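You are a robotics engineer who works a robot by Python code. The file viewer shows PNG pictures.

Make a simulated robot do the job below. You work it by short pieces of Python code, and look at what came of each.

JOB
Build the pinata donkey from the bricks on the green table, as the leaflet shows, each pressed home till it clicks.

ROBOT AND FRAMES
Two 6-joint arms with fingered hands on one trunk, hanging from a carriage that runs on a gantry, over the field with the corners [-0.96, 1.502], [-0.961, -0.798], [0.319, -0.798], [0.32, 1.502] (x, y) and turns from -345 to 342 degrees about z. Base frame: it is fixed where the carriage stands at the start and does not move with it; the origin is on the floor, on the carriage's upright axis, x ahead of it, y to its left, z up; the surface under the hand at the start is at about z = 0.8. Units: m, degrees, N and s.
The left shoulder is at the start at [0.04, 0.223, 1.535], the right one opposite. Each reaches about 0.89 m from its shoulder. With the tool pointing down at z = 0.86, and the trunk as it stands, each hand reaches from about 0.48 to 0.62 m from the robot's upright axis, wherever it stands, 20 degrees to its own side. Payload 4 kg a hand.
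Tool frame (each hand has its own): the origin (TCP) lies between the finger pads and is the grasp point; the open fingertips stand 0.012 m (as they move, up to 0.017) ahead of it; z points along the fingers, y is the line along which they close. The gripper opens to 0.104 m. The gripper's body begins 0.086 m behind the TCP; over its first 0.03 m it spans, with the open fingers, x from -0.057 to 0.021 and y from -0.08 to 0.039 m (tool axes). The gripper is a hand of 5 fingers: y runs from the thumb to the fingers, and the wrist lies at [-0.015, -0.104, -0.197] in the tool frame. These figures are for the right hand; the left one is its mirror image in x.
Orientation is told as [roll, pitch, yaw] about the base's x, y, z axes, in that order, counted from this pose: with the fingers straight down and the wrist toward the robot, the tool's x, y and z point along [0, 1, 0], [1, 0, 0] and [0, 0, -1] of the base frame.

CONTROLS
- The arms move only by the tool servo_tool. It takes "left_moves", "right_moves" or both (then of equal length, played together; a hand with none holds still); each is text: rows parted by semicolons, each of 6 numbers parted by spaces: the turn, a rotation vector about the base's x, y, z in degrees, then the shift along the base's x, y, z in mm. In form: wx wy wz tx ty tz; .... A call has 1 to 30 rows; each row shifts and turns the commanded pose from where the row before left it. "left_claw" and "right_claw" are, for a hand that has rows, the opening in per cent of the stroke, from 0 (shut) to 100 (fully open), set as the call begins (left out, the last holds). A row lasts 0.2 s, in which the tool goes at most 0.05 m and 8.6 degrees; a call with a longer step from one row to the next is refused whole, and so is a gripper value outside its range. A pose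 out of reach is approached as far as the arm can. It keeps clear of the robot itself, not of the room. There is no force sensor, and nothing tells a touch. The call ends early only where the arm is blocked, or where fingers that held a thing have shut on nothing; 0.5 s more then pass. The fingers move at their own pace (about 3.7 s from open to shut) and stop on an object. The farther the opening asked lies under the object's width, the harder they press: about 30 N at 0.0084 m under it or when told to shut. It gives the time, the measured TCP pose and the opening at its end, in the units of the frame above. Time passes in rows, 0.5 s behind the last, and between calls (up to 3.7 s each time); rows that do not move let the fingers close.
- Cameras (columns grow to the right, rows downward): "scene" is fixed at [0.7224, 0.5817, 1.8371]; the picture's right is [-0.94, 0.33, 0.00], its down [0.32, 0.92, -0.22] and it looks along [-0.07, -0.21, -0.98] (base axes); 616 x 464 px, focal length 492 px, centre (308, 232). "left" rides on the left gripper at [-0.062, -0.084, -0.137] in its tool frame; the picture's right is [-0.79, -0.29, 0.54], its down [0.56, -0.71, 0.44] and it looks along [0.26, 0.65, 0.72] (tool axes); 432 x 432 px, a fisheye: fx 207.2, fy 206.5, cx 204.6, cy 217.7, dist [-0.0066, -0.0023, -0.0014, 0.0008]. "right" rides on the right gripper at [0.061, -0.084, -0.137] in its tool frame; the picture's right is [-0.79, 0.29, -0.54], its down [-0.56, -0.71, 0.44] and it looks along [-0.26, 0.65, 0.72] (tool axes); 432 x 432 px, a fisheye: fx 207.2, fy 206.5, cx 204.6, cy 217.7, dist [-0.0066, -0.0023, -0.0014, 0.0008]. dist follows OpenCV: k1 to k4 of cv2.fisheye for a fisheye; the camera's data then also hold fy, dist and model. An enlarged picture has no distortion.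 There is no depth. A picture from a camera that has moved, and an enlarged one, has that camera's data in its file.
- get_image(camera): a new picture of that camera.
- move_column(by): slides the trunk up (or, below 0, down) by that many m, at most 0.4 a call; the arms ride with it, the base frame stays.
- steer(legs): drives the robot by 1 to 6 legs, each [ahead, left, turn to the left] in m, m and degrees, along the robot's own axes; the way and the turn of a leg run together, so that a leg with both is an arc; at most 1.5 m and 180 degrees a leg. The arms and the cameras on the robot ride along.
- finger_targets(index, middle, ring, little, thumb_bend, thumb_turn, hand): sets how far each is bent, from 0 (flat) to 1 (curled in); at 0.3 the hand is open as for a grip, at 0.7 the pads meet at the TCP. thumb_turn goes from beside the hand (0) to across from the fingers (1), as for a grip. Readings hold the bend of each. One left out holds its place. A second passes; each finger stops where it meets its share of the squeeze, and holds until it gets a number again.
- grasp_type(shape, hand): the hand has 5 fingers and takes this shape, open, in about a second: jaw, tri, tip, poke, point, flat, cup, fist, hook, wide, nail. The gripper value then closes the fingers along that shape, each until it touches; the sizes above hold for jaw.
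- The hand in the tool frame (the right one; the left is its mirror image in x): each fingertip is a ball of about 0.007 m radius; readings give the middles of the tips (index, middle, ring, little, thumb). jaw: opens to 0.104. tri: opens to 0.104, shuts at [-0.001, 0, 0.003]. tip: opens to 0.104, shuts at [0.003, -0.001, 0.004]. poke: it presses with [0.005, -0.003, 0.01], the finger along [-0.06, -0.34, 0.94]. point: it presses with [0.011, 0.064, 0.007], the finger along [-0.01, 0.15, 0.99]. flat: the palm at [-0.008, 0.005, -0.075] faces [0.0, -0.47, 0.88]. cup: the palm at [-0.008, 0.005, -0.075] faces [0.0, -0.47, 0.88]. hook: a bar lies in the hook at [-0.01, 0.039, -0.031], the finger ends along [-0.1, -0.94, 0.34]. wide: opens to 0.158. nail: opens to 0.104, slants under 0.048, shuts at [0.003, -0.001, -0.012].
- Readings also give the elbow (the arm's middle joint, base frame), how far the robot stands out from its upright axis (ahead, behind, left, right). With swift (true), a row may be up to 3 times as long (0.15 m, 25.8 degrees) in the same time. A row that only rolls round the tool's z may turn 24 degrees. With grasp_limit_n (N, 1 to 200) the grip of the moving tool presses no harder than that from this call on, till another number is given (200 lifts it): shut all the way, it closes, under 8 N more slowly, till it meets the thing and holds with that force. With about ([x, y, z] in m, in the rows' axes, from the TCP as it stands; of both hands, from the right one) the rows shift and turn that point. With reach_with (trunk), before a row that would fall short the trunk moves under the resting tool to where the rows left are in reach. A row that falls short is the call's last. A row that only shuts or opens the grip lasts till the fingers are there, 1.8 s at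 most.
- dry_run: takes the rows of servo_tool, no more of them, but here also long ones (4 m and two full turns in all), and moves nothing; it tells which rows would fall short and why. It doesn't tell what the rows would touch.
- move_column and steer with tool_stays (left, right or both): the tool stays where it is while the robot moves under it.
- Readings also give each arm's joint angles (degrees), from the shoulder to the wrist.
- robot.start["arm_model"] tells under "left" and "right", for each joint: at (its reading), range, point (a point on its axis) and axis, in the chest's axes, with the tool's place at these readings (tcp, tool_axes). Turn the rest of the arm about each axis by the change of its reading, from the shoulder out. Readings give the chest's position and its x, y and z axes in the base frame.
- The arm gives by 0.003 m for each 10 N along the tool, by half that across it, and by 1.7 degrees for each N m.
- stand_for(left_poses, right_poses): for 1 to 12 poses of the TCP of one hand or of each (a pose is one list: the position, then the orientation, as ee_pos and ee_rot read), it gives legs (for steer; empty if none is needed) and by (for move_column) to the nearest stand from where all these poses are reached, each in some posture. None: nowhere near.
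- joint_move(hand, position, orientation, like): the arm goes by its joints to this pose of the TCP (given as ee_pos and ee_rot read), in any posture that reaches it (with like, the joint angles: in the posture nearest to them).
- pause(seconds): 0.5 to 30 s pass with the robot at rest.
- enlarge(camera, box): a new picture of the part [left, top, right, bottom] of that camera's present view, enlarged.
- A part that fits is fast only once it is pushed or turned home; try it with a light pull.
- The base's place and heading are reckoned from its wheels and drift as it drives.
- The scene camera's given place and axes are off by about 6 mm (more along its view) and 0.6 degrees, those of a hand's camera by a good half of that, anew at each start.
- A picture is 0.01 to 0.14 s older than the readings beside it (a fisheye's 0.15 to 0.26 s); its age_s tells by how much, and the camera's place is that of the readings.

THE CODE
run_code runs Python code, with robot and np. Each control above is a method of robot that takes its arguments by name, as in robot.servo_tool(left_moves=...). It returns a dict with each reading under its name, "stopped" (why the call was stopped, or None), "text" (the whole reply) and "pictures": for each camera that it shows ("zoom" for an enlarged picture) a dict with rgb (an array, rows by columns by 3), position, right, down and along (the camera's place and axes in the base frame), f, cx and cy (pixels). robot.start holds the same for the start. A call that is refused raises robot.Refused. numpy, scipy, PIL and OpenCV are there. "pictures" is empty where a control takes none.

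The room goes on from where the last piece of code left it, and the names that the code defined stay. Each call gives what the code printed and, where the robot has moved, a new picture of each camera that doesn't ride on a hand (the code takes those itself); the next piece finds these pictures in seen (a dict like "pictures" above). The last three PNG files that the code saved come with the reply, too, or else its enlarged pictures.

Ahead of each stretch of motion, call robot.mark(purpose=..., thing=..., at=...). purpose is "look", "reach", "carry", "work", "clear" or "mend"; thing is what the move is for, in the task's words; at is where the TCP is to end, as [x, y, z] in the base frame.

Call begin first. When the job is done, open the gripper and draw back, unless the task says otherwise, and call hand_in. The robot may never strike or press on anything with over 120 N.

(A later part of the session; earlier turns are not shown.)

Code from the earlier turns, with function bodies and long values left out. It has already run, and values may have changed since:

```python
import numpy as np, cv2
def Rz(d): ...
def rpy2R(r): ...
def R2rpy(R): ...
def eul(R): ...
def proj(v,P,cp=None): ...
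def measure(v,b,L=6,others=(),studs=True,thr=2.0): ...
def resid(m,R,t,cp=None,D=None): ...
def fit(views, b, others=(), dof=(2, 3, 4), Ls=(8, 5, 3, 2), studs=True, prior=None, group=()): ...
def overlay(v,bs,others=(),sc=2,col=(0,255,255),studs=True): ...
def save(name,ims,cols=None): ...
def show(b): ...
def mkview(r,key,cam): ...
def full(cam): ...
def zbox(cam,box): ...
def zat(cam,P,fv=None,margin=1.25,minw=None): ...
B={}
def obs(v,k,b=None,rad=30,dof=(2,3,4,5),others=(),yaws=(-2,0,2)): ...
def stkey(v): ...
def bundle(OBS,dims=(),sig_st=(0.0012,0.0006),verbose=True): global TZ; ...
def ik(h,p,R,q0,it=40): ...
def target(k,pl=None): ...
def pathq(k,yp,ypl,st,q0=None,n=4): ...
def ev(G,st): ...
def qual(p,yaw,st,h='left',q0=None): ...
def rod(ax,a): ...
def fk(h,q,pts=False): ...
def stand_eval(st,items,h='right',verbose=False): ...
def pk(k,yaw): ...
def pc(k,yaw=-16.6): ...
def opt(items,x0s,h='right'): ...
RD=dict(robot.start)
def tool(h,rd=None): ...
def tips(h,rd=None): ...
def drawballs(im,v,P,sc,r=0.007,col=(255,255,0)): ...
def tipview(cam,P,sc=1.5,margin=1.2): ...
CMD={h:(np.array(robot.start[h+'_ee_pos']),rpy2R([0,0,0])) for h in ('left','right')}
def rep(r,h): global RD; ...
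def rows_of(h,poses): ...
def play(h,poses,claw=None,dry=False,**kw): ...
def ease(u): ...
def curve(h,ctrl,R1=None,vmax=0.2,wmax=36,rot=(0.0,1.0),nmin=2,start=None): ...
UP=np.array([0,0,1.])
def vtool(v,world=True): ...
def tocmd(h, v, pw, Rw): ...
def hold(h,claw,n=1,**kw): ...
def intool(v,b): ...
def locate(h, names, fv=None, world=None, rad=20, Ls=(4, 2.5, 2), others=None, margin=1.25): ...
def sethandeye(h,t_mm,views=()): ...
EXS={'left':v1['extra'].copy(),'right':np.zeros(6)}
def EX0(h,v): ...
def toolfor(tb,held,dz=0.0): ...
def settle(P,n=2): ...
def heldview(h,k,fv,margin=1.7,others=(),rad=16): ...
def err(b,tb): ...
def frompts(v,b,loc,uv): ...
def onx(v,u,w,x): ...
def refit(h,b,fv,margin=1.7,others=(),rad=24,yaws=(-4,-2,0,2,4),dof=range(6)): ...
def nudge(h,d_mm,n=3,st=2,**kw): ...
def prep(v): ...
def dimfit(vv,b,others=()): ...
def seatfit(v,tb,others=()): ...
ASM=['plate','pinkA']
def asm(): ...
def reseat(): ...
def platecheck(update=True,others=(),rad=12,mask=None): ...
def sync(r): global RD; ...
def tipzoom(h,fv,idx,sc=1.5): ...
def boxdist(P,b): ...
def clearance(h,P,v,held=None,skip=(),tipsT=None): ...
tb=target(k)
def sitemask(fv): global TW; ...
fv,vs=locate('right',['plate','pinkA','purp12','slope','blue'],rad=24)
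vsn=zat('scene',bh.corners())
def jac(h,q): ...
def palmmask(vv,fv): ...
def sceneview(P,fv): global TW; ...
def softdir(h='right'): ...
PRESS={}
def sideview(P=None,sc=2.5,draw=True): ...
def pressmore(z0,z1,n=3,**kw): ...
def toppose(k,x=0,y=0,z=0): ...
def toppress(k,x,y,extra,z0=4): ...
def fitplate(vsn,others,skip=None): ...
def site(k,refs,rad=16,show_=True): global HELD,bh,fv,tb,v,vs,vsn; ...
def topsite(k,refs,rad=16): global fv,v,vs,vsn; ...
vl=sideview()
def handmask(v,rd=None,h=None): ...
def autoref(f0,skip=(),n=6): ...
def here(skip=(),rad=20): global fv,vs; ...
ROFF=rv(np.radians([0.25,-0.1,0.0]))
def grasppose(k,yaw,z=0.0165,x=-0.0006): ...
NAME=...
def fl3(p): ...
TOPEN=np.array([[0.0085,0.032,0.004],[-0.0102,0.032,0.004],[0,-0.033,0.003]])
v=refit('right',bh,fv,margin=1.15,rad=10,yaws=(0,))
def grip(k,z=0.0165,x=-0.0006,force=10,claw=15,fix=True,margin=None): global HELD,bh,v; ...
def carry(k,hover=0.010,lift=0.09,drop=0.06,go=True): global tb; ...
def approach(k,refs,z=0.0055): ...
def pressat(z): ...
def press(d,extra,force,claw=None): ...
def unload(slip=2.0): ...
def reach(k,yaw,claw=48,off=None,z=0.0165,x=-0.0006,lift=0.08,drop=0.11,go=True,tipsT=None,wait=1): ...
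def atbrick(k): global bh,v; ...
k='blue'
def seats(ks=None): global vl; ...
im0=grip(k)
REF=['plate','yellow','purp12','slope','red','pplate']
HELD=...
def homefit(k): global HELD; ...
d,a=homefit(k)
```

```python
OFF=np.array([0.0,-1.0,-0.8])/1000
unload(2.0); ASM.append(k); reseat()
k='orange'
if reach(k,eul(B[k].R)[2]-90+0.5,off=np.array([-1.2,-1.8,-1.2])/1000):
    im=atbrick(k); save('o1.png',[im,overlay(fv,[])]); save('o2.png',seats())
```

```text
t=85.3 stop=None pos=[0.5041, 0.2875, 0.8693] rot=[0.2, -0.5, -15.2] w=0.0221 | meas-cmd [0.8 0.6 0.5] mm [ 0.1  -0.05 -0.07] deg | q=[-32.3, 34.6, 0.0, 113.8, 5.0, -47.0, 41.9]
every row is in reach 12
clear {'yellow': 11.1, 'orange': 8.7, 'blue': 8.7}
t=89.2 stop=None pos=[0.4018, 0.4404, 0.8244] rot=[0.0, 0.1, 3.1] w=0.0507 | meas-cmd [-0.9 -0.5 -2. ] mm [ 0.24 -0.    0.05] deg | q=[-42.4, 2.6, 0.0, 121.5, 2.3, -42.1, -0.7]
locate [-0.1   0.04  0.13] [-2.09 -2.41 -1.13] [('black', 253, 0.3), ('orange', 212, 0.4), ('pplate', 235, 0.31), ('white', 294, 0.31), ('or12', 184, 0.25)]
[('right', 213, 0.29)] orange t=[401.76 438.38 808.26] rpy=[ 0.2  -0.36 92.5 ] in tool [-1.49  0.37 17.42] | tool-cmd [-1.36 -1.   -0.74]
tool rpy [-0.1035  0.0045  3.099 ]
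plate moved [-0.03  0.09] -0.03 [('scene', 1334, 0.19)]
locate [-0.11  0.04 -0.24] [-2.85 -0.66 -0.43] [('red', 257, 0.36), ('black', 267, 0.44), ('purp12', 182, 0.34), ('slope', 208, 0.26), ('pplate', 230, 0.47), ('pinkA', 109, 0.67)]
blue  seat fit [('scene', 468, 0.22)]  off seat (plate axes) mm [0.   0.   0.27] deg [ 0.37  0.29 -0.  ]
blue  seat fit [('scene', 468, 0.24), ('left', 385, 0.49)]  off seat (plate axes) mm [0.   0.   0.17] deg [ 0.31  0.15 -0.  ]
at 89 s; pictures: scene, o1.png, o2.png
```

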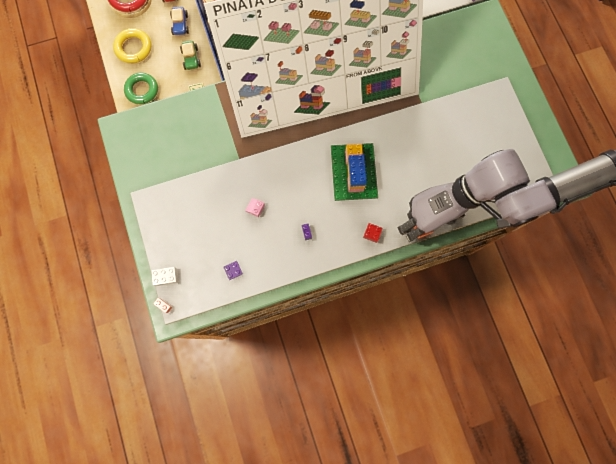

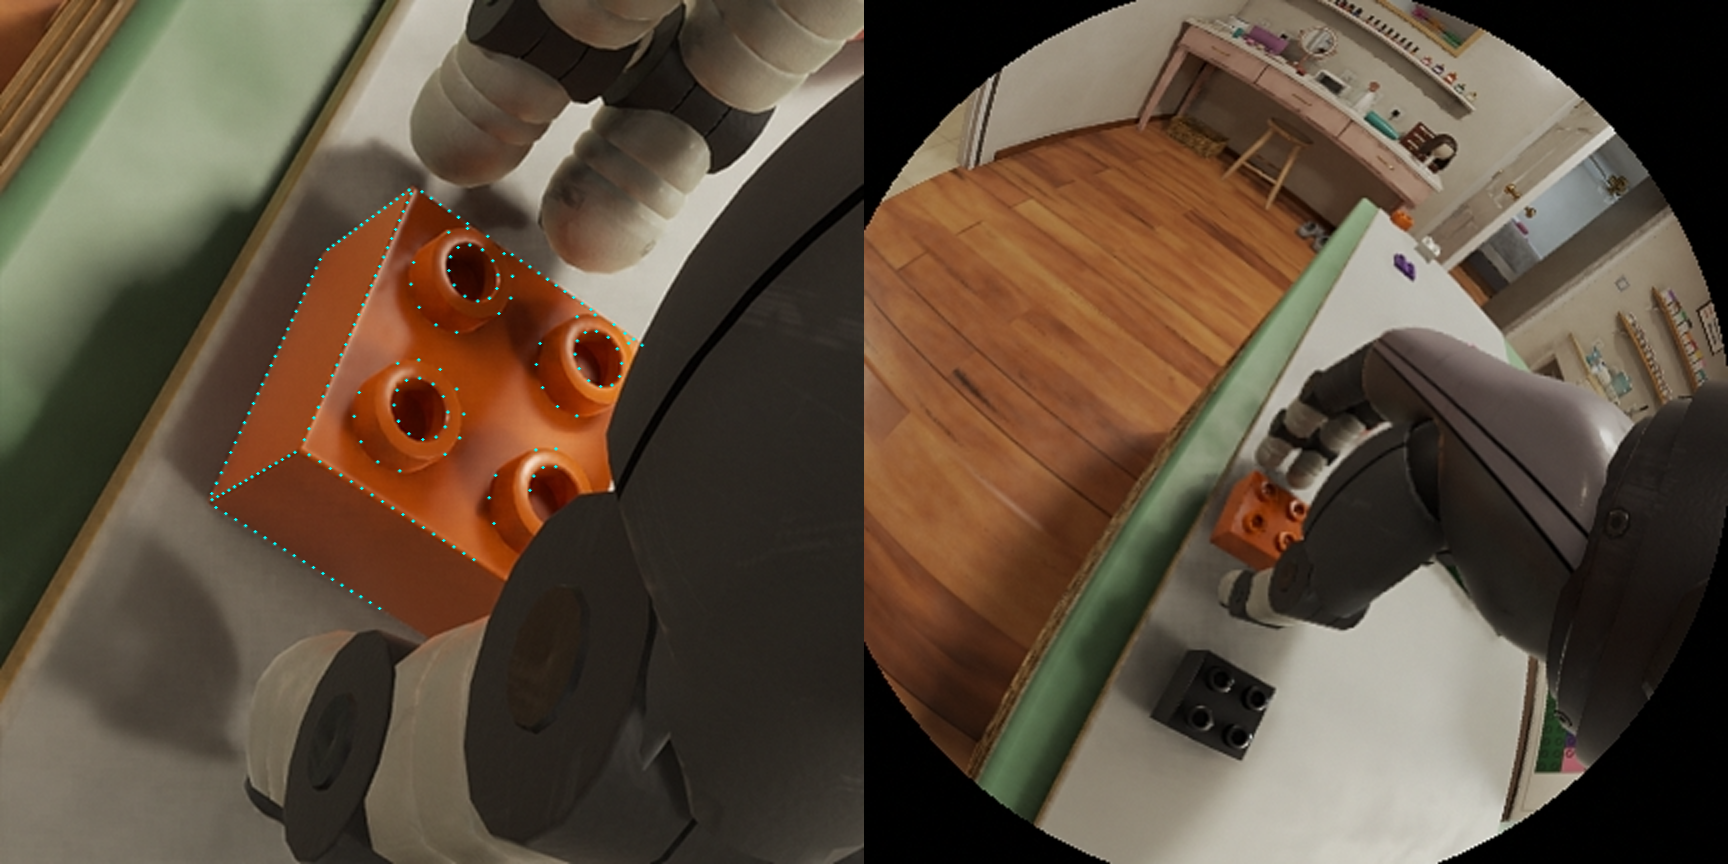

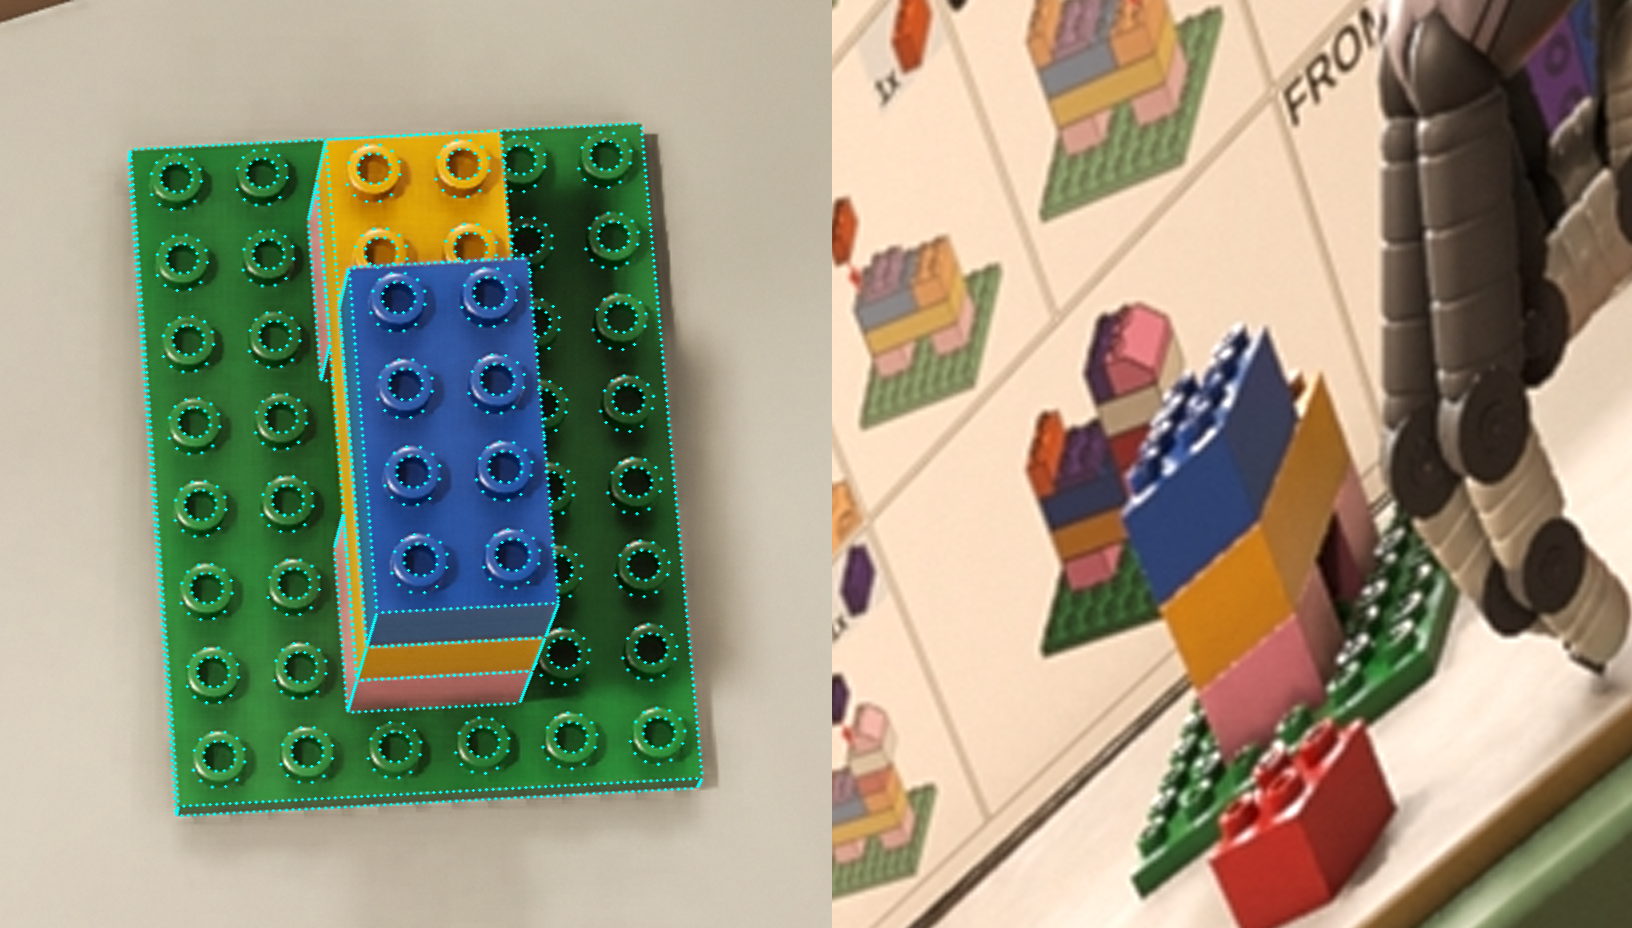

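```python
def carry(k,hover=0.010,lift=0.09,drop=0.06,go=True,dx=0.0,bulge=0.0,wmax=36):
    global tb
    tb=target(k); pw,Rw=toolfor(tb,HELD,hover); ex=B['plate'].R[:,0]; ph=pw-OFF+ex*dx; Rh=ROFF.T@Rw; p0=CMD['right'][0]
    ctrl=[p0+UP*(lift+max(0,ph[2]-p0[2]-0.03)),ph+UP*drop+ex*bulge]+([ph+UP*drop*0.5+ex*bulge*0.5] if dx else [])+[ph]
    P=curve('right',ctrl,Rh,vmax=0.18,rot=(0.12,0.8),wmax=wmax); o=clearance('right',P,v,k); t=play('right',P,dry=True); print(t[:300].split('\n')[0],R2rpy(Rh),len(P))
    if go and t.startswith('every') and min(list(o.values())+[9])>2:
        robot.mark(purpose='carry',thing=NAME[k],at=fl3(ph-UP*hover-ex*dx)); play('right',settle(P)); return True
    return False
im0=grip(k); save('o2.png',im0)
REF=['plate','yellow','blue','purp12','slope','red']
if carry(k,dx=-0.0035,drop=0.08,bulge=-0.012): d,a=site(k,REF)
```

```text
correct [ 0.5 -0.9 -0.9]
t=90.9 stop=None pos=[0.4043, 0.439, 0.8241] rot=[0.0, 0.1, 3.0] w=0.0262 | meas-cmd [ 1.1 -1.  -1.4] mm [ 0.24 -0.   -0.05] deg | q=[-42.1, 3.0, 0.0, 121.1, 2.4, -42.0, -0.4]
[[0.0067, 0.019, 0.0044], [-0.0099, 0.02, 0.0038], [-0.0259, -0.0063, -0.063], [-0.0418, -0.0099, -0.0678], [-0.0005, -0.0221, 0.0035]]
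locate [-0.11  0.16  0.08] [-2.62 -1.61 -1.78] [('black', 250, 0.28), ('pplate', 234, 0.33), ('white', 295, 0.27), ('or12', 184, 0.2)]
[('right', 129, 0.12)] orange t=[401.32 438.52 809.47] rpy=[ 0.4  -0.36 92.55] in tool [-0.21 -1.25 14.56] | tool-cmd [-0.63 -1.21 -1.46]
clearance mm {'yellow': 5.2, 'blue': 4.4}
right hand would fall short: row 10 (row 10: the arm can't take that pose from this posture; short by 0.028 m and 2.0 degrees; another posture of the arm reaches the last pose; with reach_with the robot looks for a place from which the rows are in reach) [ -0.6901  -0.3318 -14.7753] 14
at 91 s; pictures: scene, o2.png
```

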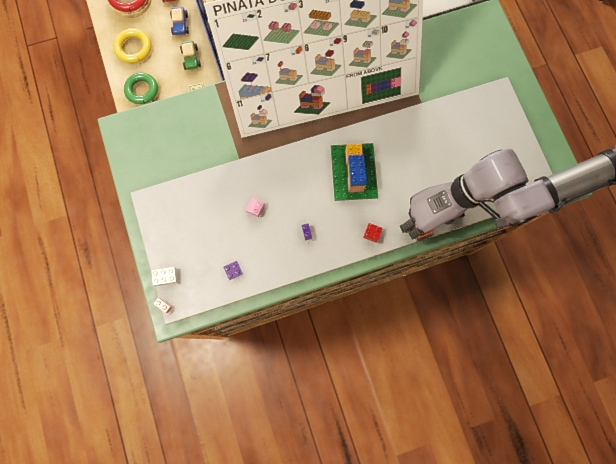

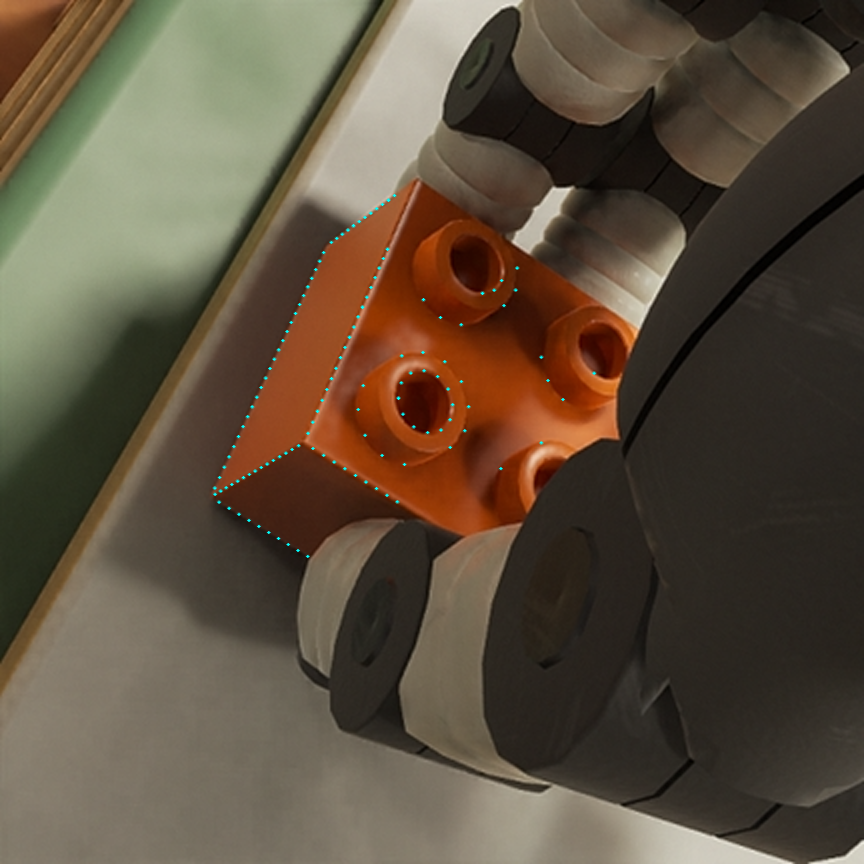

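```python
def pathjoints(P,step=2):
    st=(*RD['robot x, y, heading'],RD['chest position'][2]); q=RD['right_joint angles']; Rb=Rz(st[2])
    for i,(p,R) in enumerate(P):
        q,e,sv,mg=ik('right',Rb.T@(p-[st[0],st[1],st[3]]),Rb.T@R,q)
        if i%step==0 or i==len(P)-1: print(i+1,p.round(3),q.round(0),round(e,4),round(sv,3))
tb=target(k); pw,Rw=toolfor(tb,HELD,0.011); ex=B['plate'].R[:,0]; ph=pw-OFF-ex*0.0035; Rh=ROFF.T@Rw; p0=CMD['right'][0]
P=curve('right',[p0+UP*0.115,ph+UP*0.08-ex*0.012,ph+UP*0.04,ph],Rh,vmax=0.18,rot=(0.12,0.8)); pathjoints(P,1)
P=curve('right',[p0+UP*0.08,[0.42,0.20,0.905],ph+UP*0.035-ex*0.02,ph],Rh,vmax=0.18,rot=(0.12,0.8)); pathjoints(P); clearance('right',P,v,k); print(play('right',P,dry=True))
```

```text
1 [0.403 0.44  0.829] [-42.   2.   0. 122.   2. -43.  -0.] 0.0001 0.118
2 [0.404 0.439 0.84 ] [-43.   3.   0. 124.   2. -45.   0.] 0.0002 0.112
3 [0.406 0.433 0.858] [-44.   5.   0. 127.   1. -47.   3.] 0.0 0.103
4 [0.411 0.421 0.878] [-44.   8.   0. 130.   1. -50.   8.] 0.0 0.092
5 [0.419 0.4   0.897] [-45.  15.   0. 133.   0. -51.  17.] 0.0 0.079
6 [0.429 0.374 0.912] [-46.  25.   0. 133.  -0. -52.  30.] 0.0 0.065
7 [0.441 0.345 0.924] [-48.  38.   0. 132.  -2. -50.  46.] 0.0001 0.048
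8 [0.453 0.314 0.93 ] [-52.  52.   0. 129.  -4. -46.  64.] 0.0 0.028
9 [0.466 0.284 0.931] [-59.  71.   0. 123. -13. -41.  92.] 0.0014 0.003
10 [0.477 0.259 0.926] [-56.  69.   0. 120.  -8. -37.  89.] 0.0113 0.007
11 [0.486 0.241 0.912] [-51.  64.   0. 116.  -3. -36.  79.] 0.0 0.021
12 [0.489 0.237 0.895] [-44.  55.   0. 114.   3. -37.  64.] 0.0 0.043
13 [0.489 0.236 0.884] [-42.  51.   0. 112.   5. -38.  59.] 0.0 0.056
14 [0.489 0.236 0.88 ] [-41.  50.   0. 111.   5. -38.  57.] 0.0002 0.059
1 [0.403 0.44  0.83 ] [-42.   3.   0. 122.   2. -43.  -0.] 0.0001 0.118
3 [0.405 0.424 0.856] [-44.   7.   0. 127.   2. -46.   5.] 0.0 0.103
5 [0.411 0.375 0.882] [-47.  23.   0. 128.  -1. -45.  26.] 0.0 0.078
7 [0.426 0.31  0.897] [-53.  46.   0. 124.  -8. -39.  60.] 0.0001 0.041
9 [0.449 0.251 0.903] [-63.  72.   0. 115. -22. -33. 104.] 0.0002 0.004
11 [0.483 0.229 0.893] [-47.  58.   0. 112.   1. -35.  69.] 0.0 0.037
13 [0.489 0.236 0.88 ] [-41.  50.   0. 111.   5. -38.  57.] 0.0 0.059
clearance mm {'yellow': 6.2, 'blue': 4.4}
every row is in reach
right fingertips at the last pose, as now bent (base frame): [[0.51, 0.238, 0.875], [0.506, 0.222, 0.875], [0.476, 0.214, 0.941], [0.469, 0.199, 0.947], [0.468, 0.242, 0.876]]
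at 91 s; pictures: scene
```

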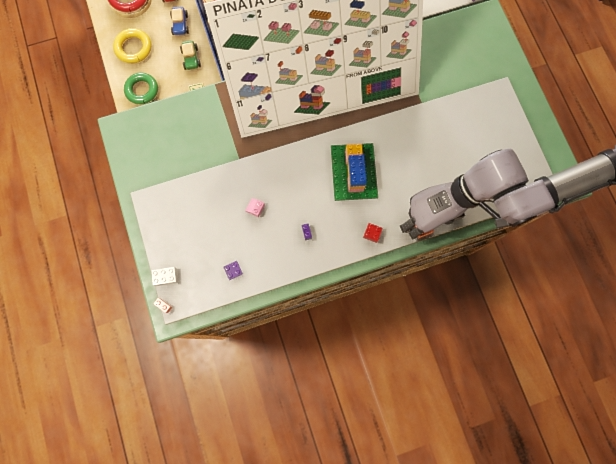

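```python
P=curve('right',[p0+UP*0.09,[0.47,0.37,0.915],[0.485,0.25,0.915],ph+UP*0.04-ex*0.02,ph+UP*0.02-ex*0.004,ph],Rh,vmax=0.16,rot=(0.12,0.75)); pathjoints(P); o=clearance('right',P,v,k); t=play('right',P,dry=True); print(t)
print(clearance('right',P[:-4],v,k))
if t.startswith('every') and min(o.values())>3.5:
    robot.mark(purpose='carry',thing=NAME[k],at=fl3(ph-UP*0.011+ex*0.0035)); play('right',settle(P,3)); d,a=site(k,REF)
```

```text
1 [0.403 0.44  0.829] [-42.   2.   0. 122.   2. -43.  -0.] 0.0001 0.118
3 [0.406 0.436 0.853] [-43.   3.   0. 127.   1. -47.   2.] 0.0 0.106
5 [0.423 0.412 0.886] [-42.  10.   0. 131.  -0. -52.  12.] 0.0 0.088
7 [0.447 0.364 0.905] [-42.  25.   0. 130.  -0. -53.  32.] 0.0 0.072
9 [0.467 0.307 0.912] [-44.  43.   0. 125.   0. -48.  53.] 0.0 0.052
11 [0.481 0.256 0.911] [-49.  59.   0. 118.  -1. -40.  72.] 0.0 0.03
13 [0.488 0.233 0.892] [-44.  55.   0. 113.   3. -37.  64.] 0.0 0.044
15 [0.489 0.236 0.88 ] [-41.  50.   0. 111.   5. -38.  57.] 0.0002 0.059
clearance mm {'yellow': 6.2, 'blue': 4.4}
every row is in reach
right fingertips at the last pose, as now bent (base frame): [[0.509, 0.238, 0.875], [0.506, 0.221, 0.876], [0.476, 0.214, 0.942], [0.469, 0.199, 0.947], [0.468, 0.242, 0.876]]
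clearance mm {'blue': 18.3}
{'blue': 18.3}
t=94.8 stop=None pos=[0.4887, 0.2371, 0.8794] rot=[-0.8, -0.3, -14.6] w=0.0262 | meas-cmd [-0.4  0.6 -0.5] mm [-0.1   0.06  0.17] deg | q=[-40.6, 49.9, 0.0, 111.6, 5.8, -38.1, 55.9]
locate [ 0.07 -0.1   0.15] [-0.2  -2.2  -0.35] [('plate', 815, 0.41), ('yellow', 184, 0.35), ('blue', 411, 0.45), ('purp12', 190, 0.29), ('slope', 207, 0.27), ('red', 244, 0.4)]
plate moved [-0.01 -0.05] 0.03 [('scene', 2082, 0.24)]
[('right', 125, 0.11)] orange t=[488.52 236.3  865.43] rpy=[-0.08  0.58 75.35] in tool [-0.44 -1.01 14.96] moved [-0.23  0.24  0.4 ] [-0.17 -0.32 -0.4 ]
  off seat (plate axes) mm [-2.47 -0.39 11.92] deg [-0.08  0.58  0.59]
  both [('right', 126, 0.31), ('scene', 132, 0.5)]  off seat (plate axes) mm [-2.17  0.36 12.85] deg [0.46 0.79 0.56]
  tool-cmd [0.52 0.19 0.51] in tool [-0.15 -1.75 14.02] chest tilt [0.0, 0.0001] tips [[0.0067, 0.019, 0.0044], [-0.0099, 0.02, 0.0038], [-0.0005, -0.0221, 0.0035]]
at 95 s; pictures: scene, o1.png
```

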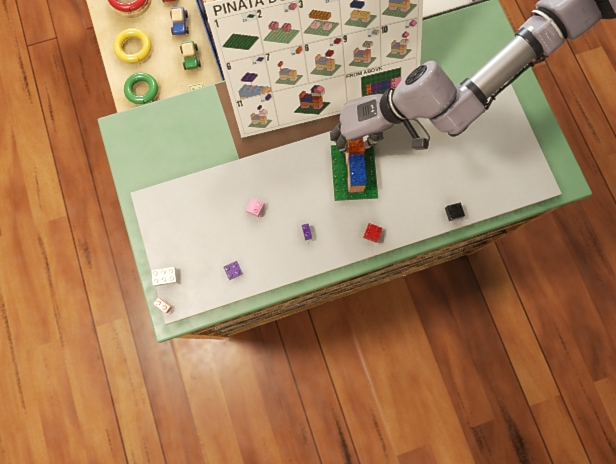

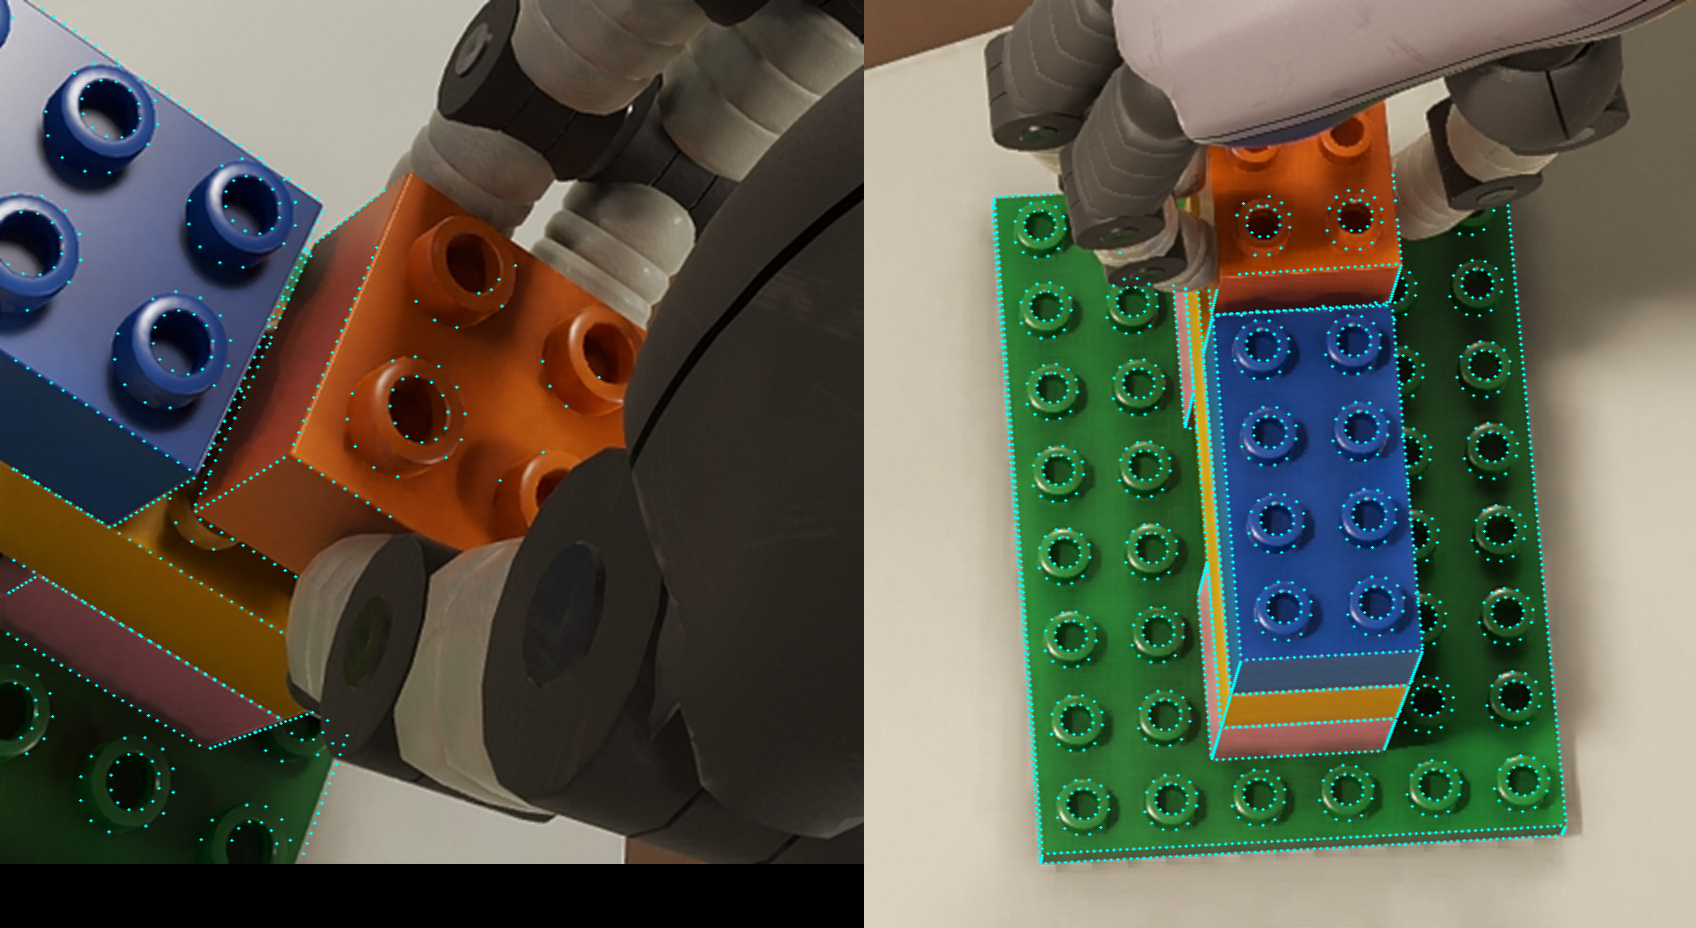

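```python
d,a=approach(k,REF,0.006)
if np.hypot(d[0],d[1])<0.8 and abs(a).max()<1.2:
    r=press(d,12,20); HELD=(HELD[0]-[0,0,0.002],HELD[1]); d,a=site(k,REF); d,a=homefit(k)
```

```text
t=96.0 stop=None pos=[0.4913, 0.2384, 0.8732] rot=[0.1, -0.8, -15.4] w=0.0262 | meas-cmd [1.5 0.1 0.2] mm [ 0.   -0.01 -0.06] deg | q=[-39.6, 47.9, 0.0, 110.4, 5.3, -37.3, 55.3]
locate [ 0.11 -0.07  0.19] [-2.54 -0.83 -1.55] [('plate', 807, 0.39), ('yellow', 163, 0.36), ('blue', 406, 0.42), ('purp12', 191, 0.33), ('slope', 205, 0.39), ('red', 247, 0.38)]
plate moved [-0.01 -0.04] -0.0 [('scene', 2039, 0.24)]
[('right', 100, 0.13)] orange t=[489.25 237.18 857.83] rpy=[-0.59 -0.23 74.49] in tool [-0.44 -1.   14.95] moved [-0.29  0.74  0.93] [-0.5   0.18 -0.01]
  off seat (plate axes) mm [-1.38 -0.86  4.32] deg [-0.59 -0.23 -0.27]
  both [('right', 99, 0.31), ('scene', 115, 0.17)]  off seat (plate axes) mm [-1.05 -0.31  5.42] deg [-0.66 -0.15 -0.31]
  tool-cmd [ 0.29 -0.94 -0.25] in tool [-0.11 -1.54 13.85] chest tilt [0.0, 0.0] tips [[0.0067, 0.019, 0.0044], [-0.0099, 0.02, 0.0038], [-0.0005, -0.0221, 0.0035]]
at 96 s; pictures: scene, o1.png
```

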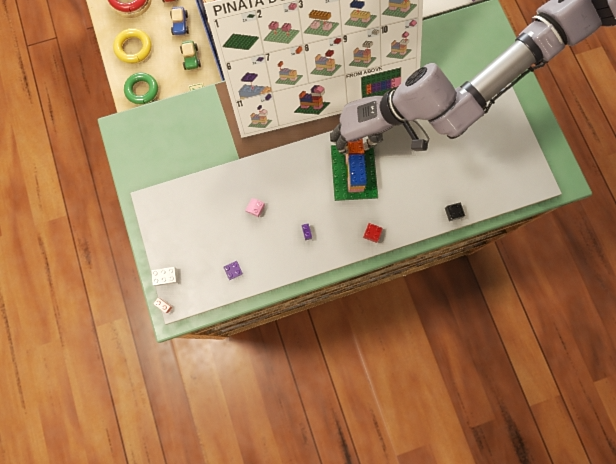

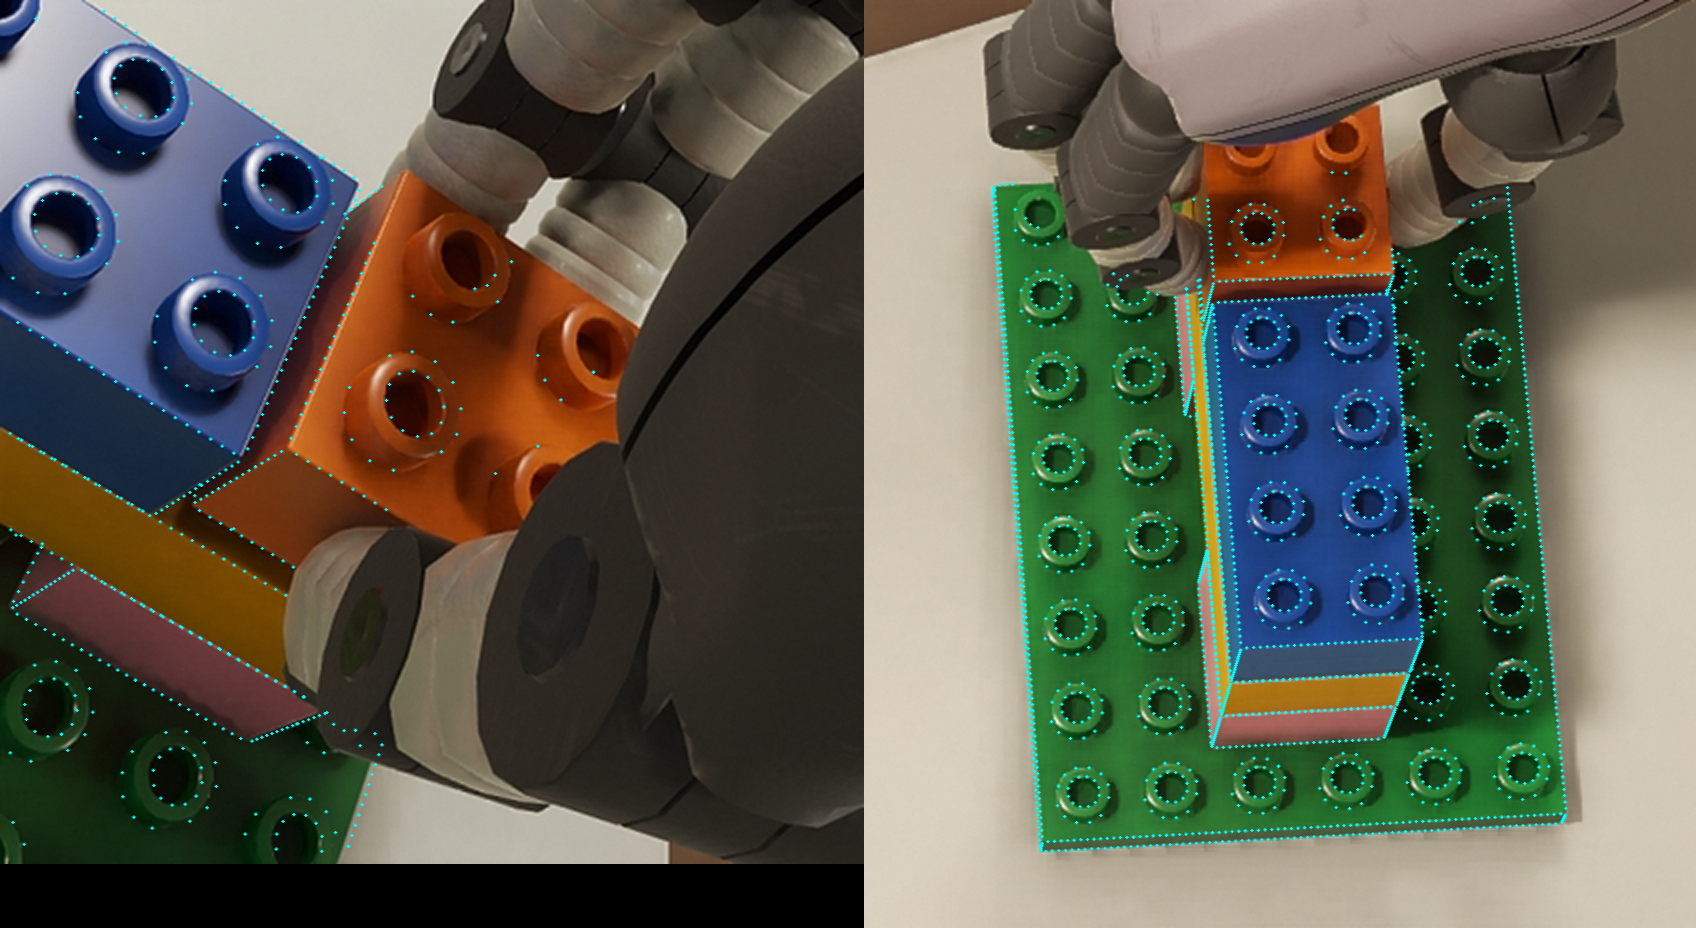

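```python
def press(d,extra,force,claw=None):
    p0,R=CMD['right']; c=p0-B['plate'].R@np.array([d[0],d[1],0])/1000; PRESS['seat']=c-UP*d[2]/1000; PRESS['z']=-extra
    robot.mark(purpose='work',thing=NAME[k],at=fl3(PRESS['seat']))
    zs=([min(d[2],5.5)] if np.hypot(d[0],d[1])>0.6 else [])+[z for z in (4.6,2.5) if z<d[2]-0.7]+list(np.linspace(0,-extra,max(3,int(extra/3)+1)))
    return play('right',settle([(pressat(z),R) for z in zs]),claw=claw,grasp_limit_n=force)
r=press(d*[1.25,1,1],12,20); HELD=(HELD[0]-[0,0,0.002],HELD[1]); d,a=site(k,REF); d,a=homefit(k)
```

```text
t=98.1 stop=None pos=[0.4888, 0.2402, 0.866] rot=[-0.1, -1.3, -15.2] w=0.0258 | meas-cmd [ 5.  -1.4 10.4] mm [-0.32 -0.44  0.14] deg | q=[-38.4, 44.6, 0.0, 109.3, 4.6, -36.8, 52.2]
locate [ 0.12 -0.05  0.06] [-1.42 -0.94 -0.58] [('plate', 809, 0.38), ('yellow', 139, 0.36), ('blue', 395, 0.5), ('purp12', 189, 0.33), ('slope', 205, 0.27), ('red', 245, 0.39)]
plate moved [-0.39  0.19] -0.28 [('scene', 1983, 0.26)]
[('right', 70, 0.14)] orange t=[489.25 238.09 851.49] rpy=[-0.4  -0.02 74.6 ] in tool [-1.36 -0.32 13.01] moved [-1.25  1.22  1.17] [ 0.74 -0.02  0.1 ]
  off seat (plate axes) mm [-0.58 -1.21 -2.02] deg [-0.4  -0.02  0.12]
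  both [('right', 69, 0.15), ('scene', 74, 0.48)]  off seat (plate axes) mm [-0.88 -1.97 -2.79] deg [-0.89  0.06  0.44]
  tool-cmd [ 5.87 -2.22  8.89] in tool [-1.66  0.42 13.8 ] chest tilt [0.0011, -0.0018] tips [[0.0067, 0.019, 0.0044], [-0.0102, 0.0188, 0.0029], [-0.0002, -0.021, 0.0026]]
HOME? [('right', 79, 0.27), ('scene', 82, 0.15)]  off seat (plate axes) mm [ 0.31  0.01 -0.44] deg [ 0.18 -0.65  0.34]
  in tool [-0.46 -1.49 11.41]
at 98 s; pictures: scene, o1.png
```

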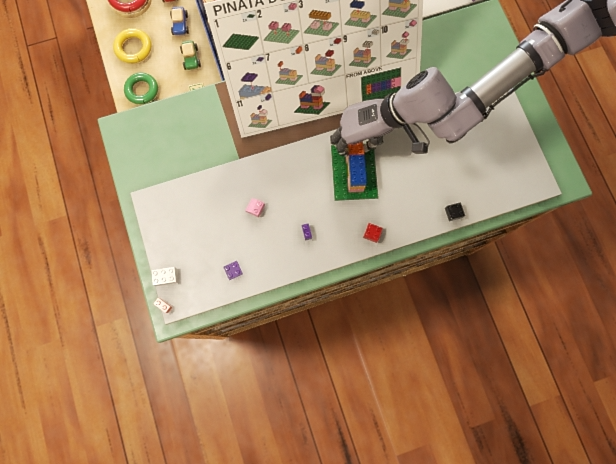

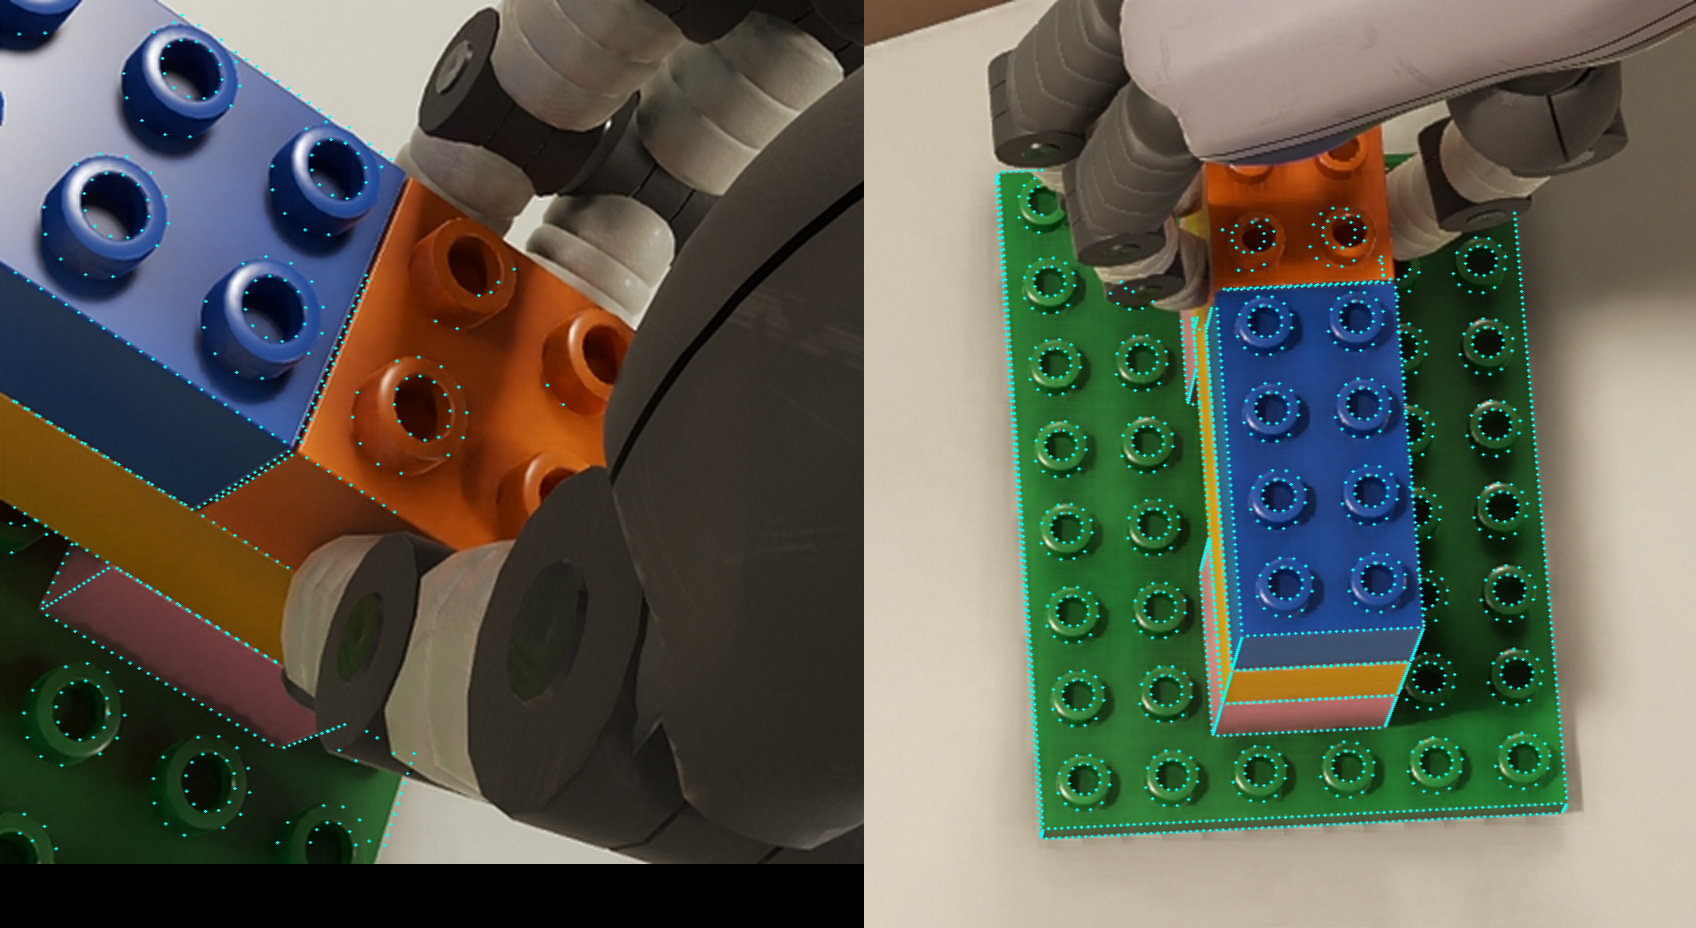

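```python
unload(1.8); ASM.append(k); reseat()
k='pplate'; b=B[k]; OFFB=np.array([-2.2,0.3,-1.0])/1000
robot.mark(purpose='reach',thing=NAME[k],at=fl3(b.t+UP*0.005))
p0=CMD['right'][0]; pm=np.array([0.60,0.29,0.915])
P=[CMD['right']]+curve('right',[p0+UP*0.03,p0+UP*0.055,p0+[0.02,0.005,0.055],pm],rpy2R([0,0,-9]),vmax=0.16,rot=(0.4,1))
def openclear(P,T,off=None):
    off=OFF if off is None else off; S=[(a+(c-a)*u,C) for (a,A),(c,C) in zip(P[:-1],P[1:]) for u in (.2,.4,.6,.8,1)]
    o={n:round(float(min((boxdist(T@R.T+p+off,bq)-0.008).min() for p,R in S))*1000,1) for n,bq in B.items()}; o={n:x for n,x in o.items() if x<20}; print('clear',o); return min(list(o.values())+[20])
c=openclear(P,TOPEN); t=play('right',P,dry=True); print(t.split('\n')[0]); pathjoints(P)
if c>3 and t.startswith('every'):
    play('right',P,claw=48)
    r=robot.grasp_type(shape='nail',hand='right'); rep(r,'right'); print(r['right_fingertips'],r['right_bend'])
    pg=b.t+UP*0.028-OFFB
    P=curve('right',[pg+UP*0.07,pg],rpy2R([-0.2,0,eul(b.R)[2]-90-7]),vmax=0.17); t=play('right',P,dry=True); print(t.split('\n')[0])
    r=play('right',settle(P,3),claw=41,grasp_limit_n=10); print(r['right_fingertips'],r['right_bend'])
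    im=atbrick(k); ims=seats(); vl=sideview(np.r_[b.corners(),b.corners()+UP*0.05]); p,R=vtool(v); T=(np.array(RD['right_fingertips'])@R.T+p)[[0,4]]
    save('o1.png',[overlay(fv,[]),drawballs(overlay(vl,[],sc=4),vl,T,4)[400:1328,400:1328]])
```

```text
t=99.0 stop=None pos=[0.4897, 0.2401, 0.8666] rot=[0.1, -0.8, -15.6] w=0.0250 | meas-cmd [-0.2  0.5  0.8] mm [ 0.   -0.01 -0.26] deg | q=[-38.5, 45.7, 0.0, 109.6, 5.6, -37.4, 52.8]
clear {'yellow': 8.4, 'orange': 7.2, 'blue': 11.4}
every row is in reach
1 [0.49  0.24  0.866] [-39.  46.   0. 109.   5. -37.  53.] 0.0 0.072
3 [0.491 0.24  0.889] [-43.  52.   0. 113.   4. -38.  61.] 0.0 0.051
5 [0.529 0.256 0.917] [-34.  50.   0. 117.  11. -47.  53.] 0.0 0.058
7 [0.579 0.28  0.916] [-19.  38.   0. 113.  16. -57.  32.] 0.0001 0.094
9 [0.6   0.29  0.915] [-13.  34.   0. 111.  18. -60.  25.] 0.0 0.104
t=102.3 stop=None pos=[0.6013, 0.2897, 0.9148] rot=[0.0, 0.1, -9.1] w=0.0499 | meas-cmd [ 1.3 -0.3 -0.2] mm [ 0.02  0.1  -0.1 ] deg | q=[-13.0, 33.6, 0.0, 110.6, 18.0, -60.2, 24.9]
t=103.2 stop=None pos=[0.6013, 0.2896, 0.9149] rot=[0.1, 0.1, -9.2] w=0.0975 | meas-cmd [ 1.3 -0.4 -0.1] mm [ 0.11  0.08 -0.2 ] deg | q=[-13.0, 33.6, 0.0, 110.6, 18.0, -60.2, 25.0]
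[[0.0104, 0.0567, 0.0032], [-0.0094, -0.0031, -0.0455], [-0.0263, -0.0069, -0.0559], [-0.0424, -0.0096, -0.063], [-0.0001, -0.0588, 0.0021]] [0.31, 0.92, 0.95, 0.96, 0.34, 0.98]
every row is in reach
t=107.2 stop=None pos=[0.8154, 0.397, 0.837] rot=[-0.2, -0.2, -0.2] w=0.0417 | meas-cmd [-0.2  1.7 -0.7] mm [-0.   -0.2  -0.13] deg | q=[31.3, 5.8, 0.0, 50.5, 6.9, -44.9, -3.2]
[[0.0083, 0.0269, -0.0112], [-0.01, -0.0045, -0.0466], [-0.0253, -0.0068, -0.0553], [-0.0422, -0.0096, -0.0619], [0.0001, -0.0306, -0.0125]] [0.64, 0.93, 0.95, 0.96, 0.41, 1.0]
locate [-0.04  0.11  0.08] [-0.84 -0.39 -0.72] [('pplate', 219, 0.51), ('slope', 257, 0.24), ('or12', 187, 0.24)]
[('right', 218, 0.26)] pplate t=[813.56 395.45 808.35] rpy=[-0.11 -0.48 97.09] in tool [-1.42 -1.14 27.81] | tool-cmd [-0.9   1.62 -1.55]
tool rpy [-0.0464 -0.0261 -0.2079]
plate moved [-0.    0.08] -0.03 [('scene', 1289, 0.19)]
locate [-0.07 -0.01 -0.24] [-3.05 -0.9  -0.14] [('red', 257, 0.33), ('black', 267, 0.51), ('purp12', 182, 0.33), ('slope', 208, 0.27), ('pinkA', 106, 0.62)]
orange  seat fit [('scene', 256, 0.17)]  off seat (plate axes) mm [ 0.    0.   -0.94] deg [ 0.1  -0.67 -0.  ]
orange  seat fit [('scene', 253, 0.22), ('left', 166, 0.37)]  off seat (plate axes) mm [ 0.    0.   -0.32] deg [ 0.35 -0.02  0.  ]
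at 107 s; pictures: scene, o1.png
```

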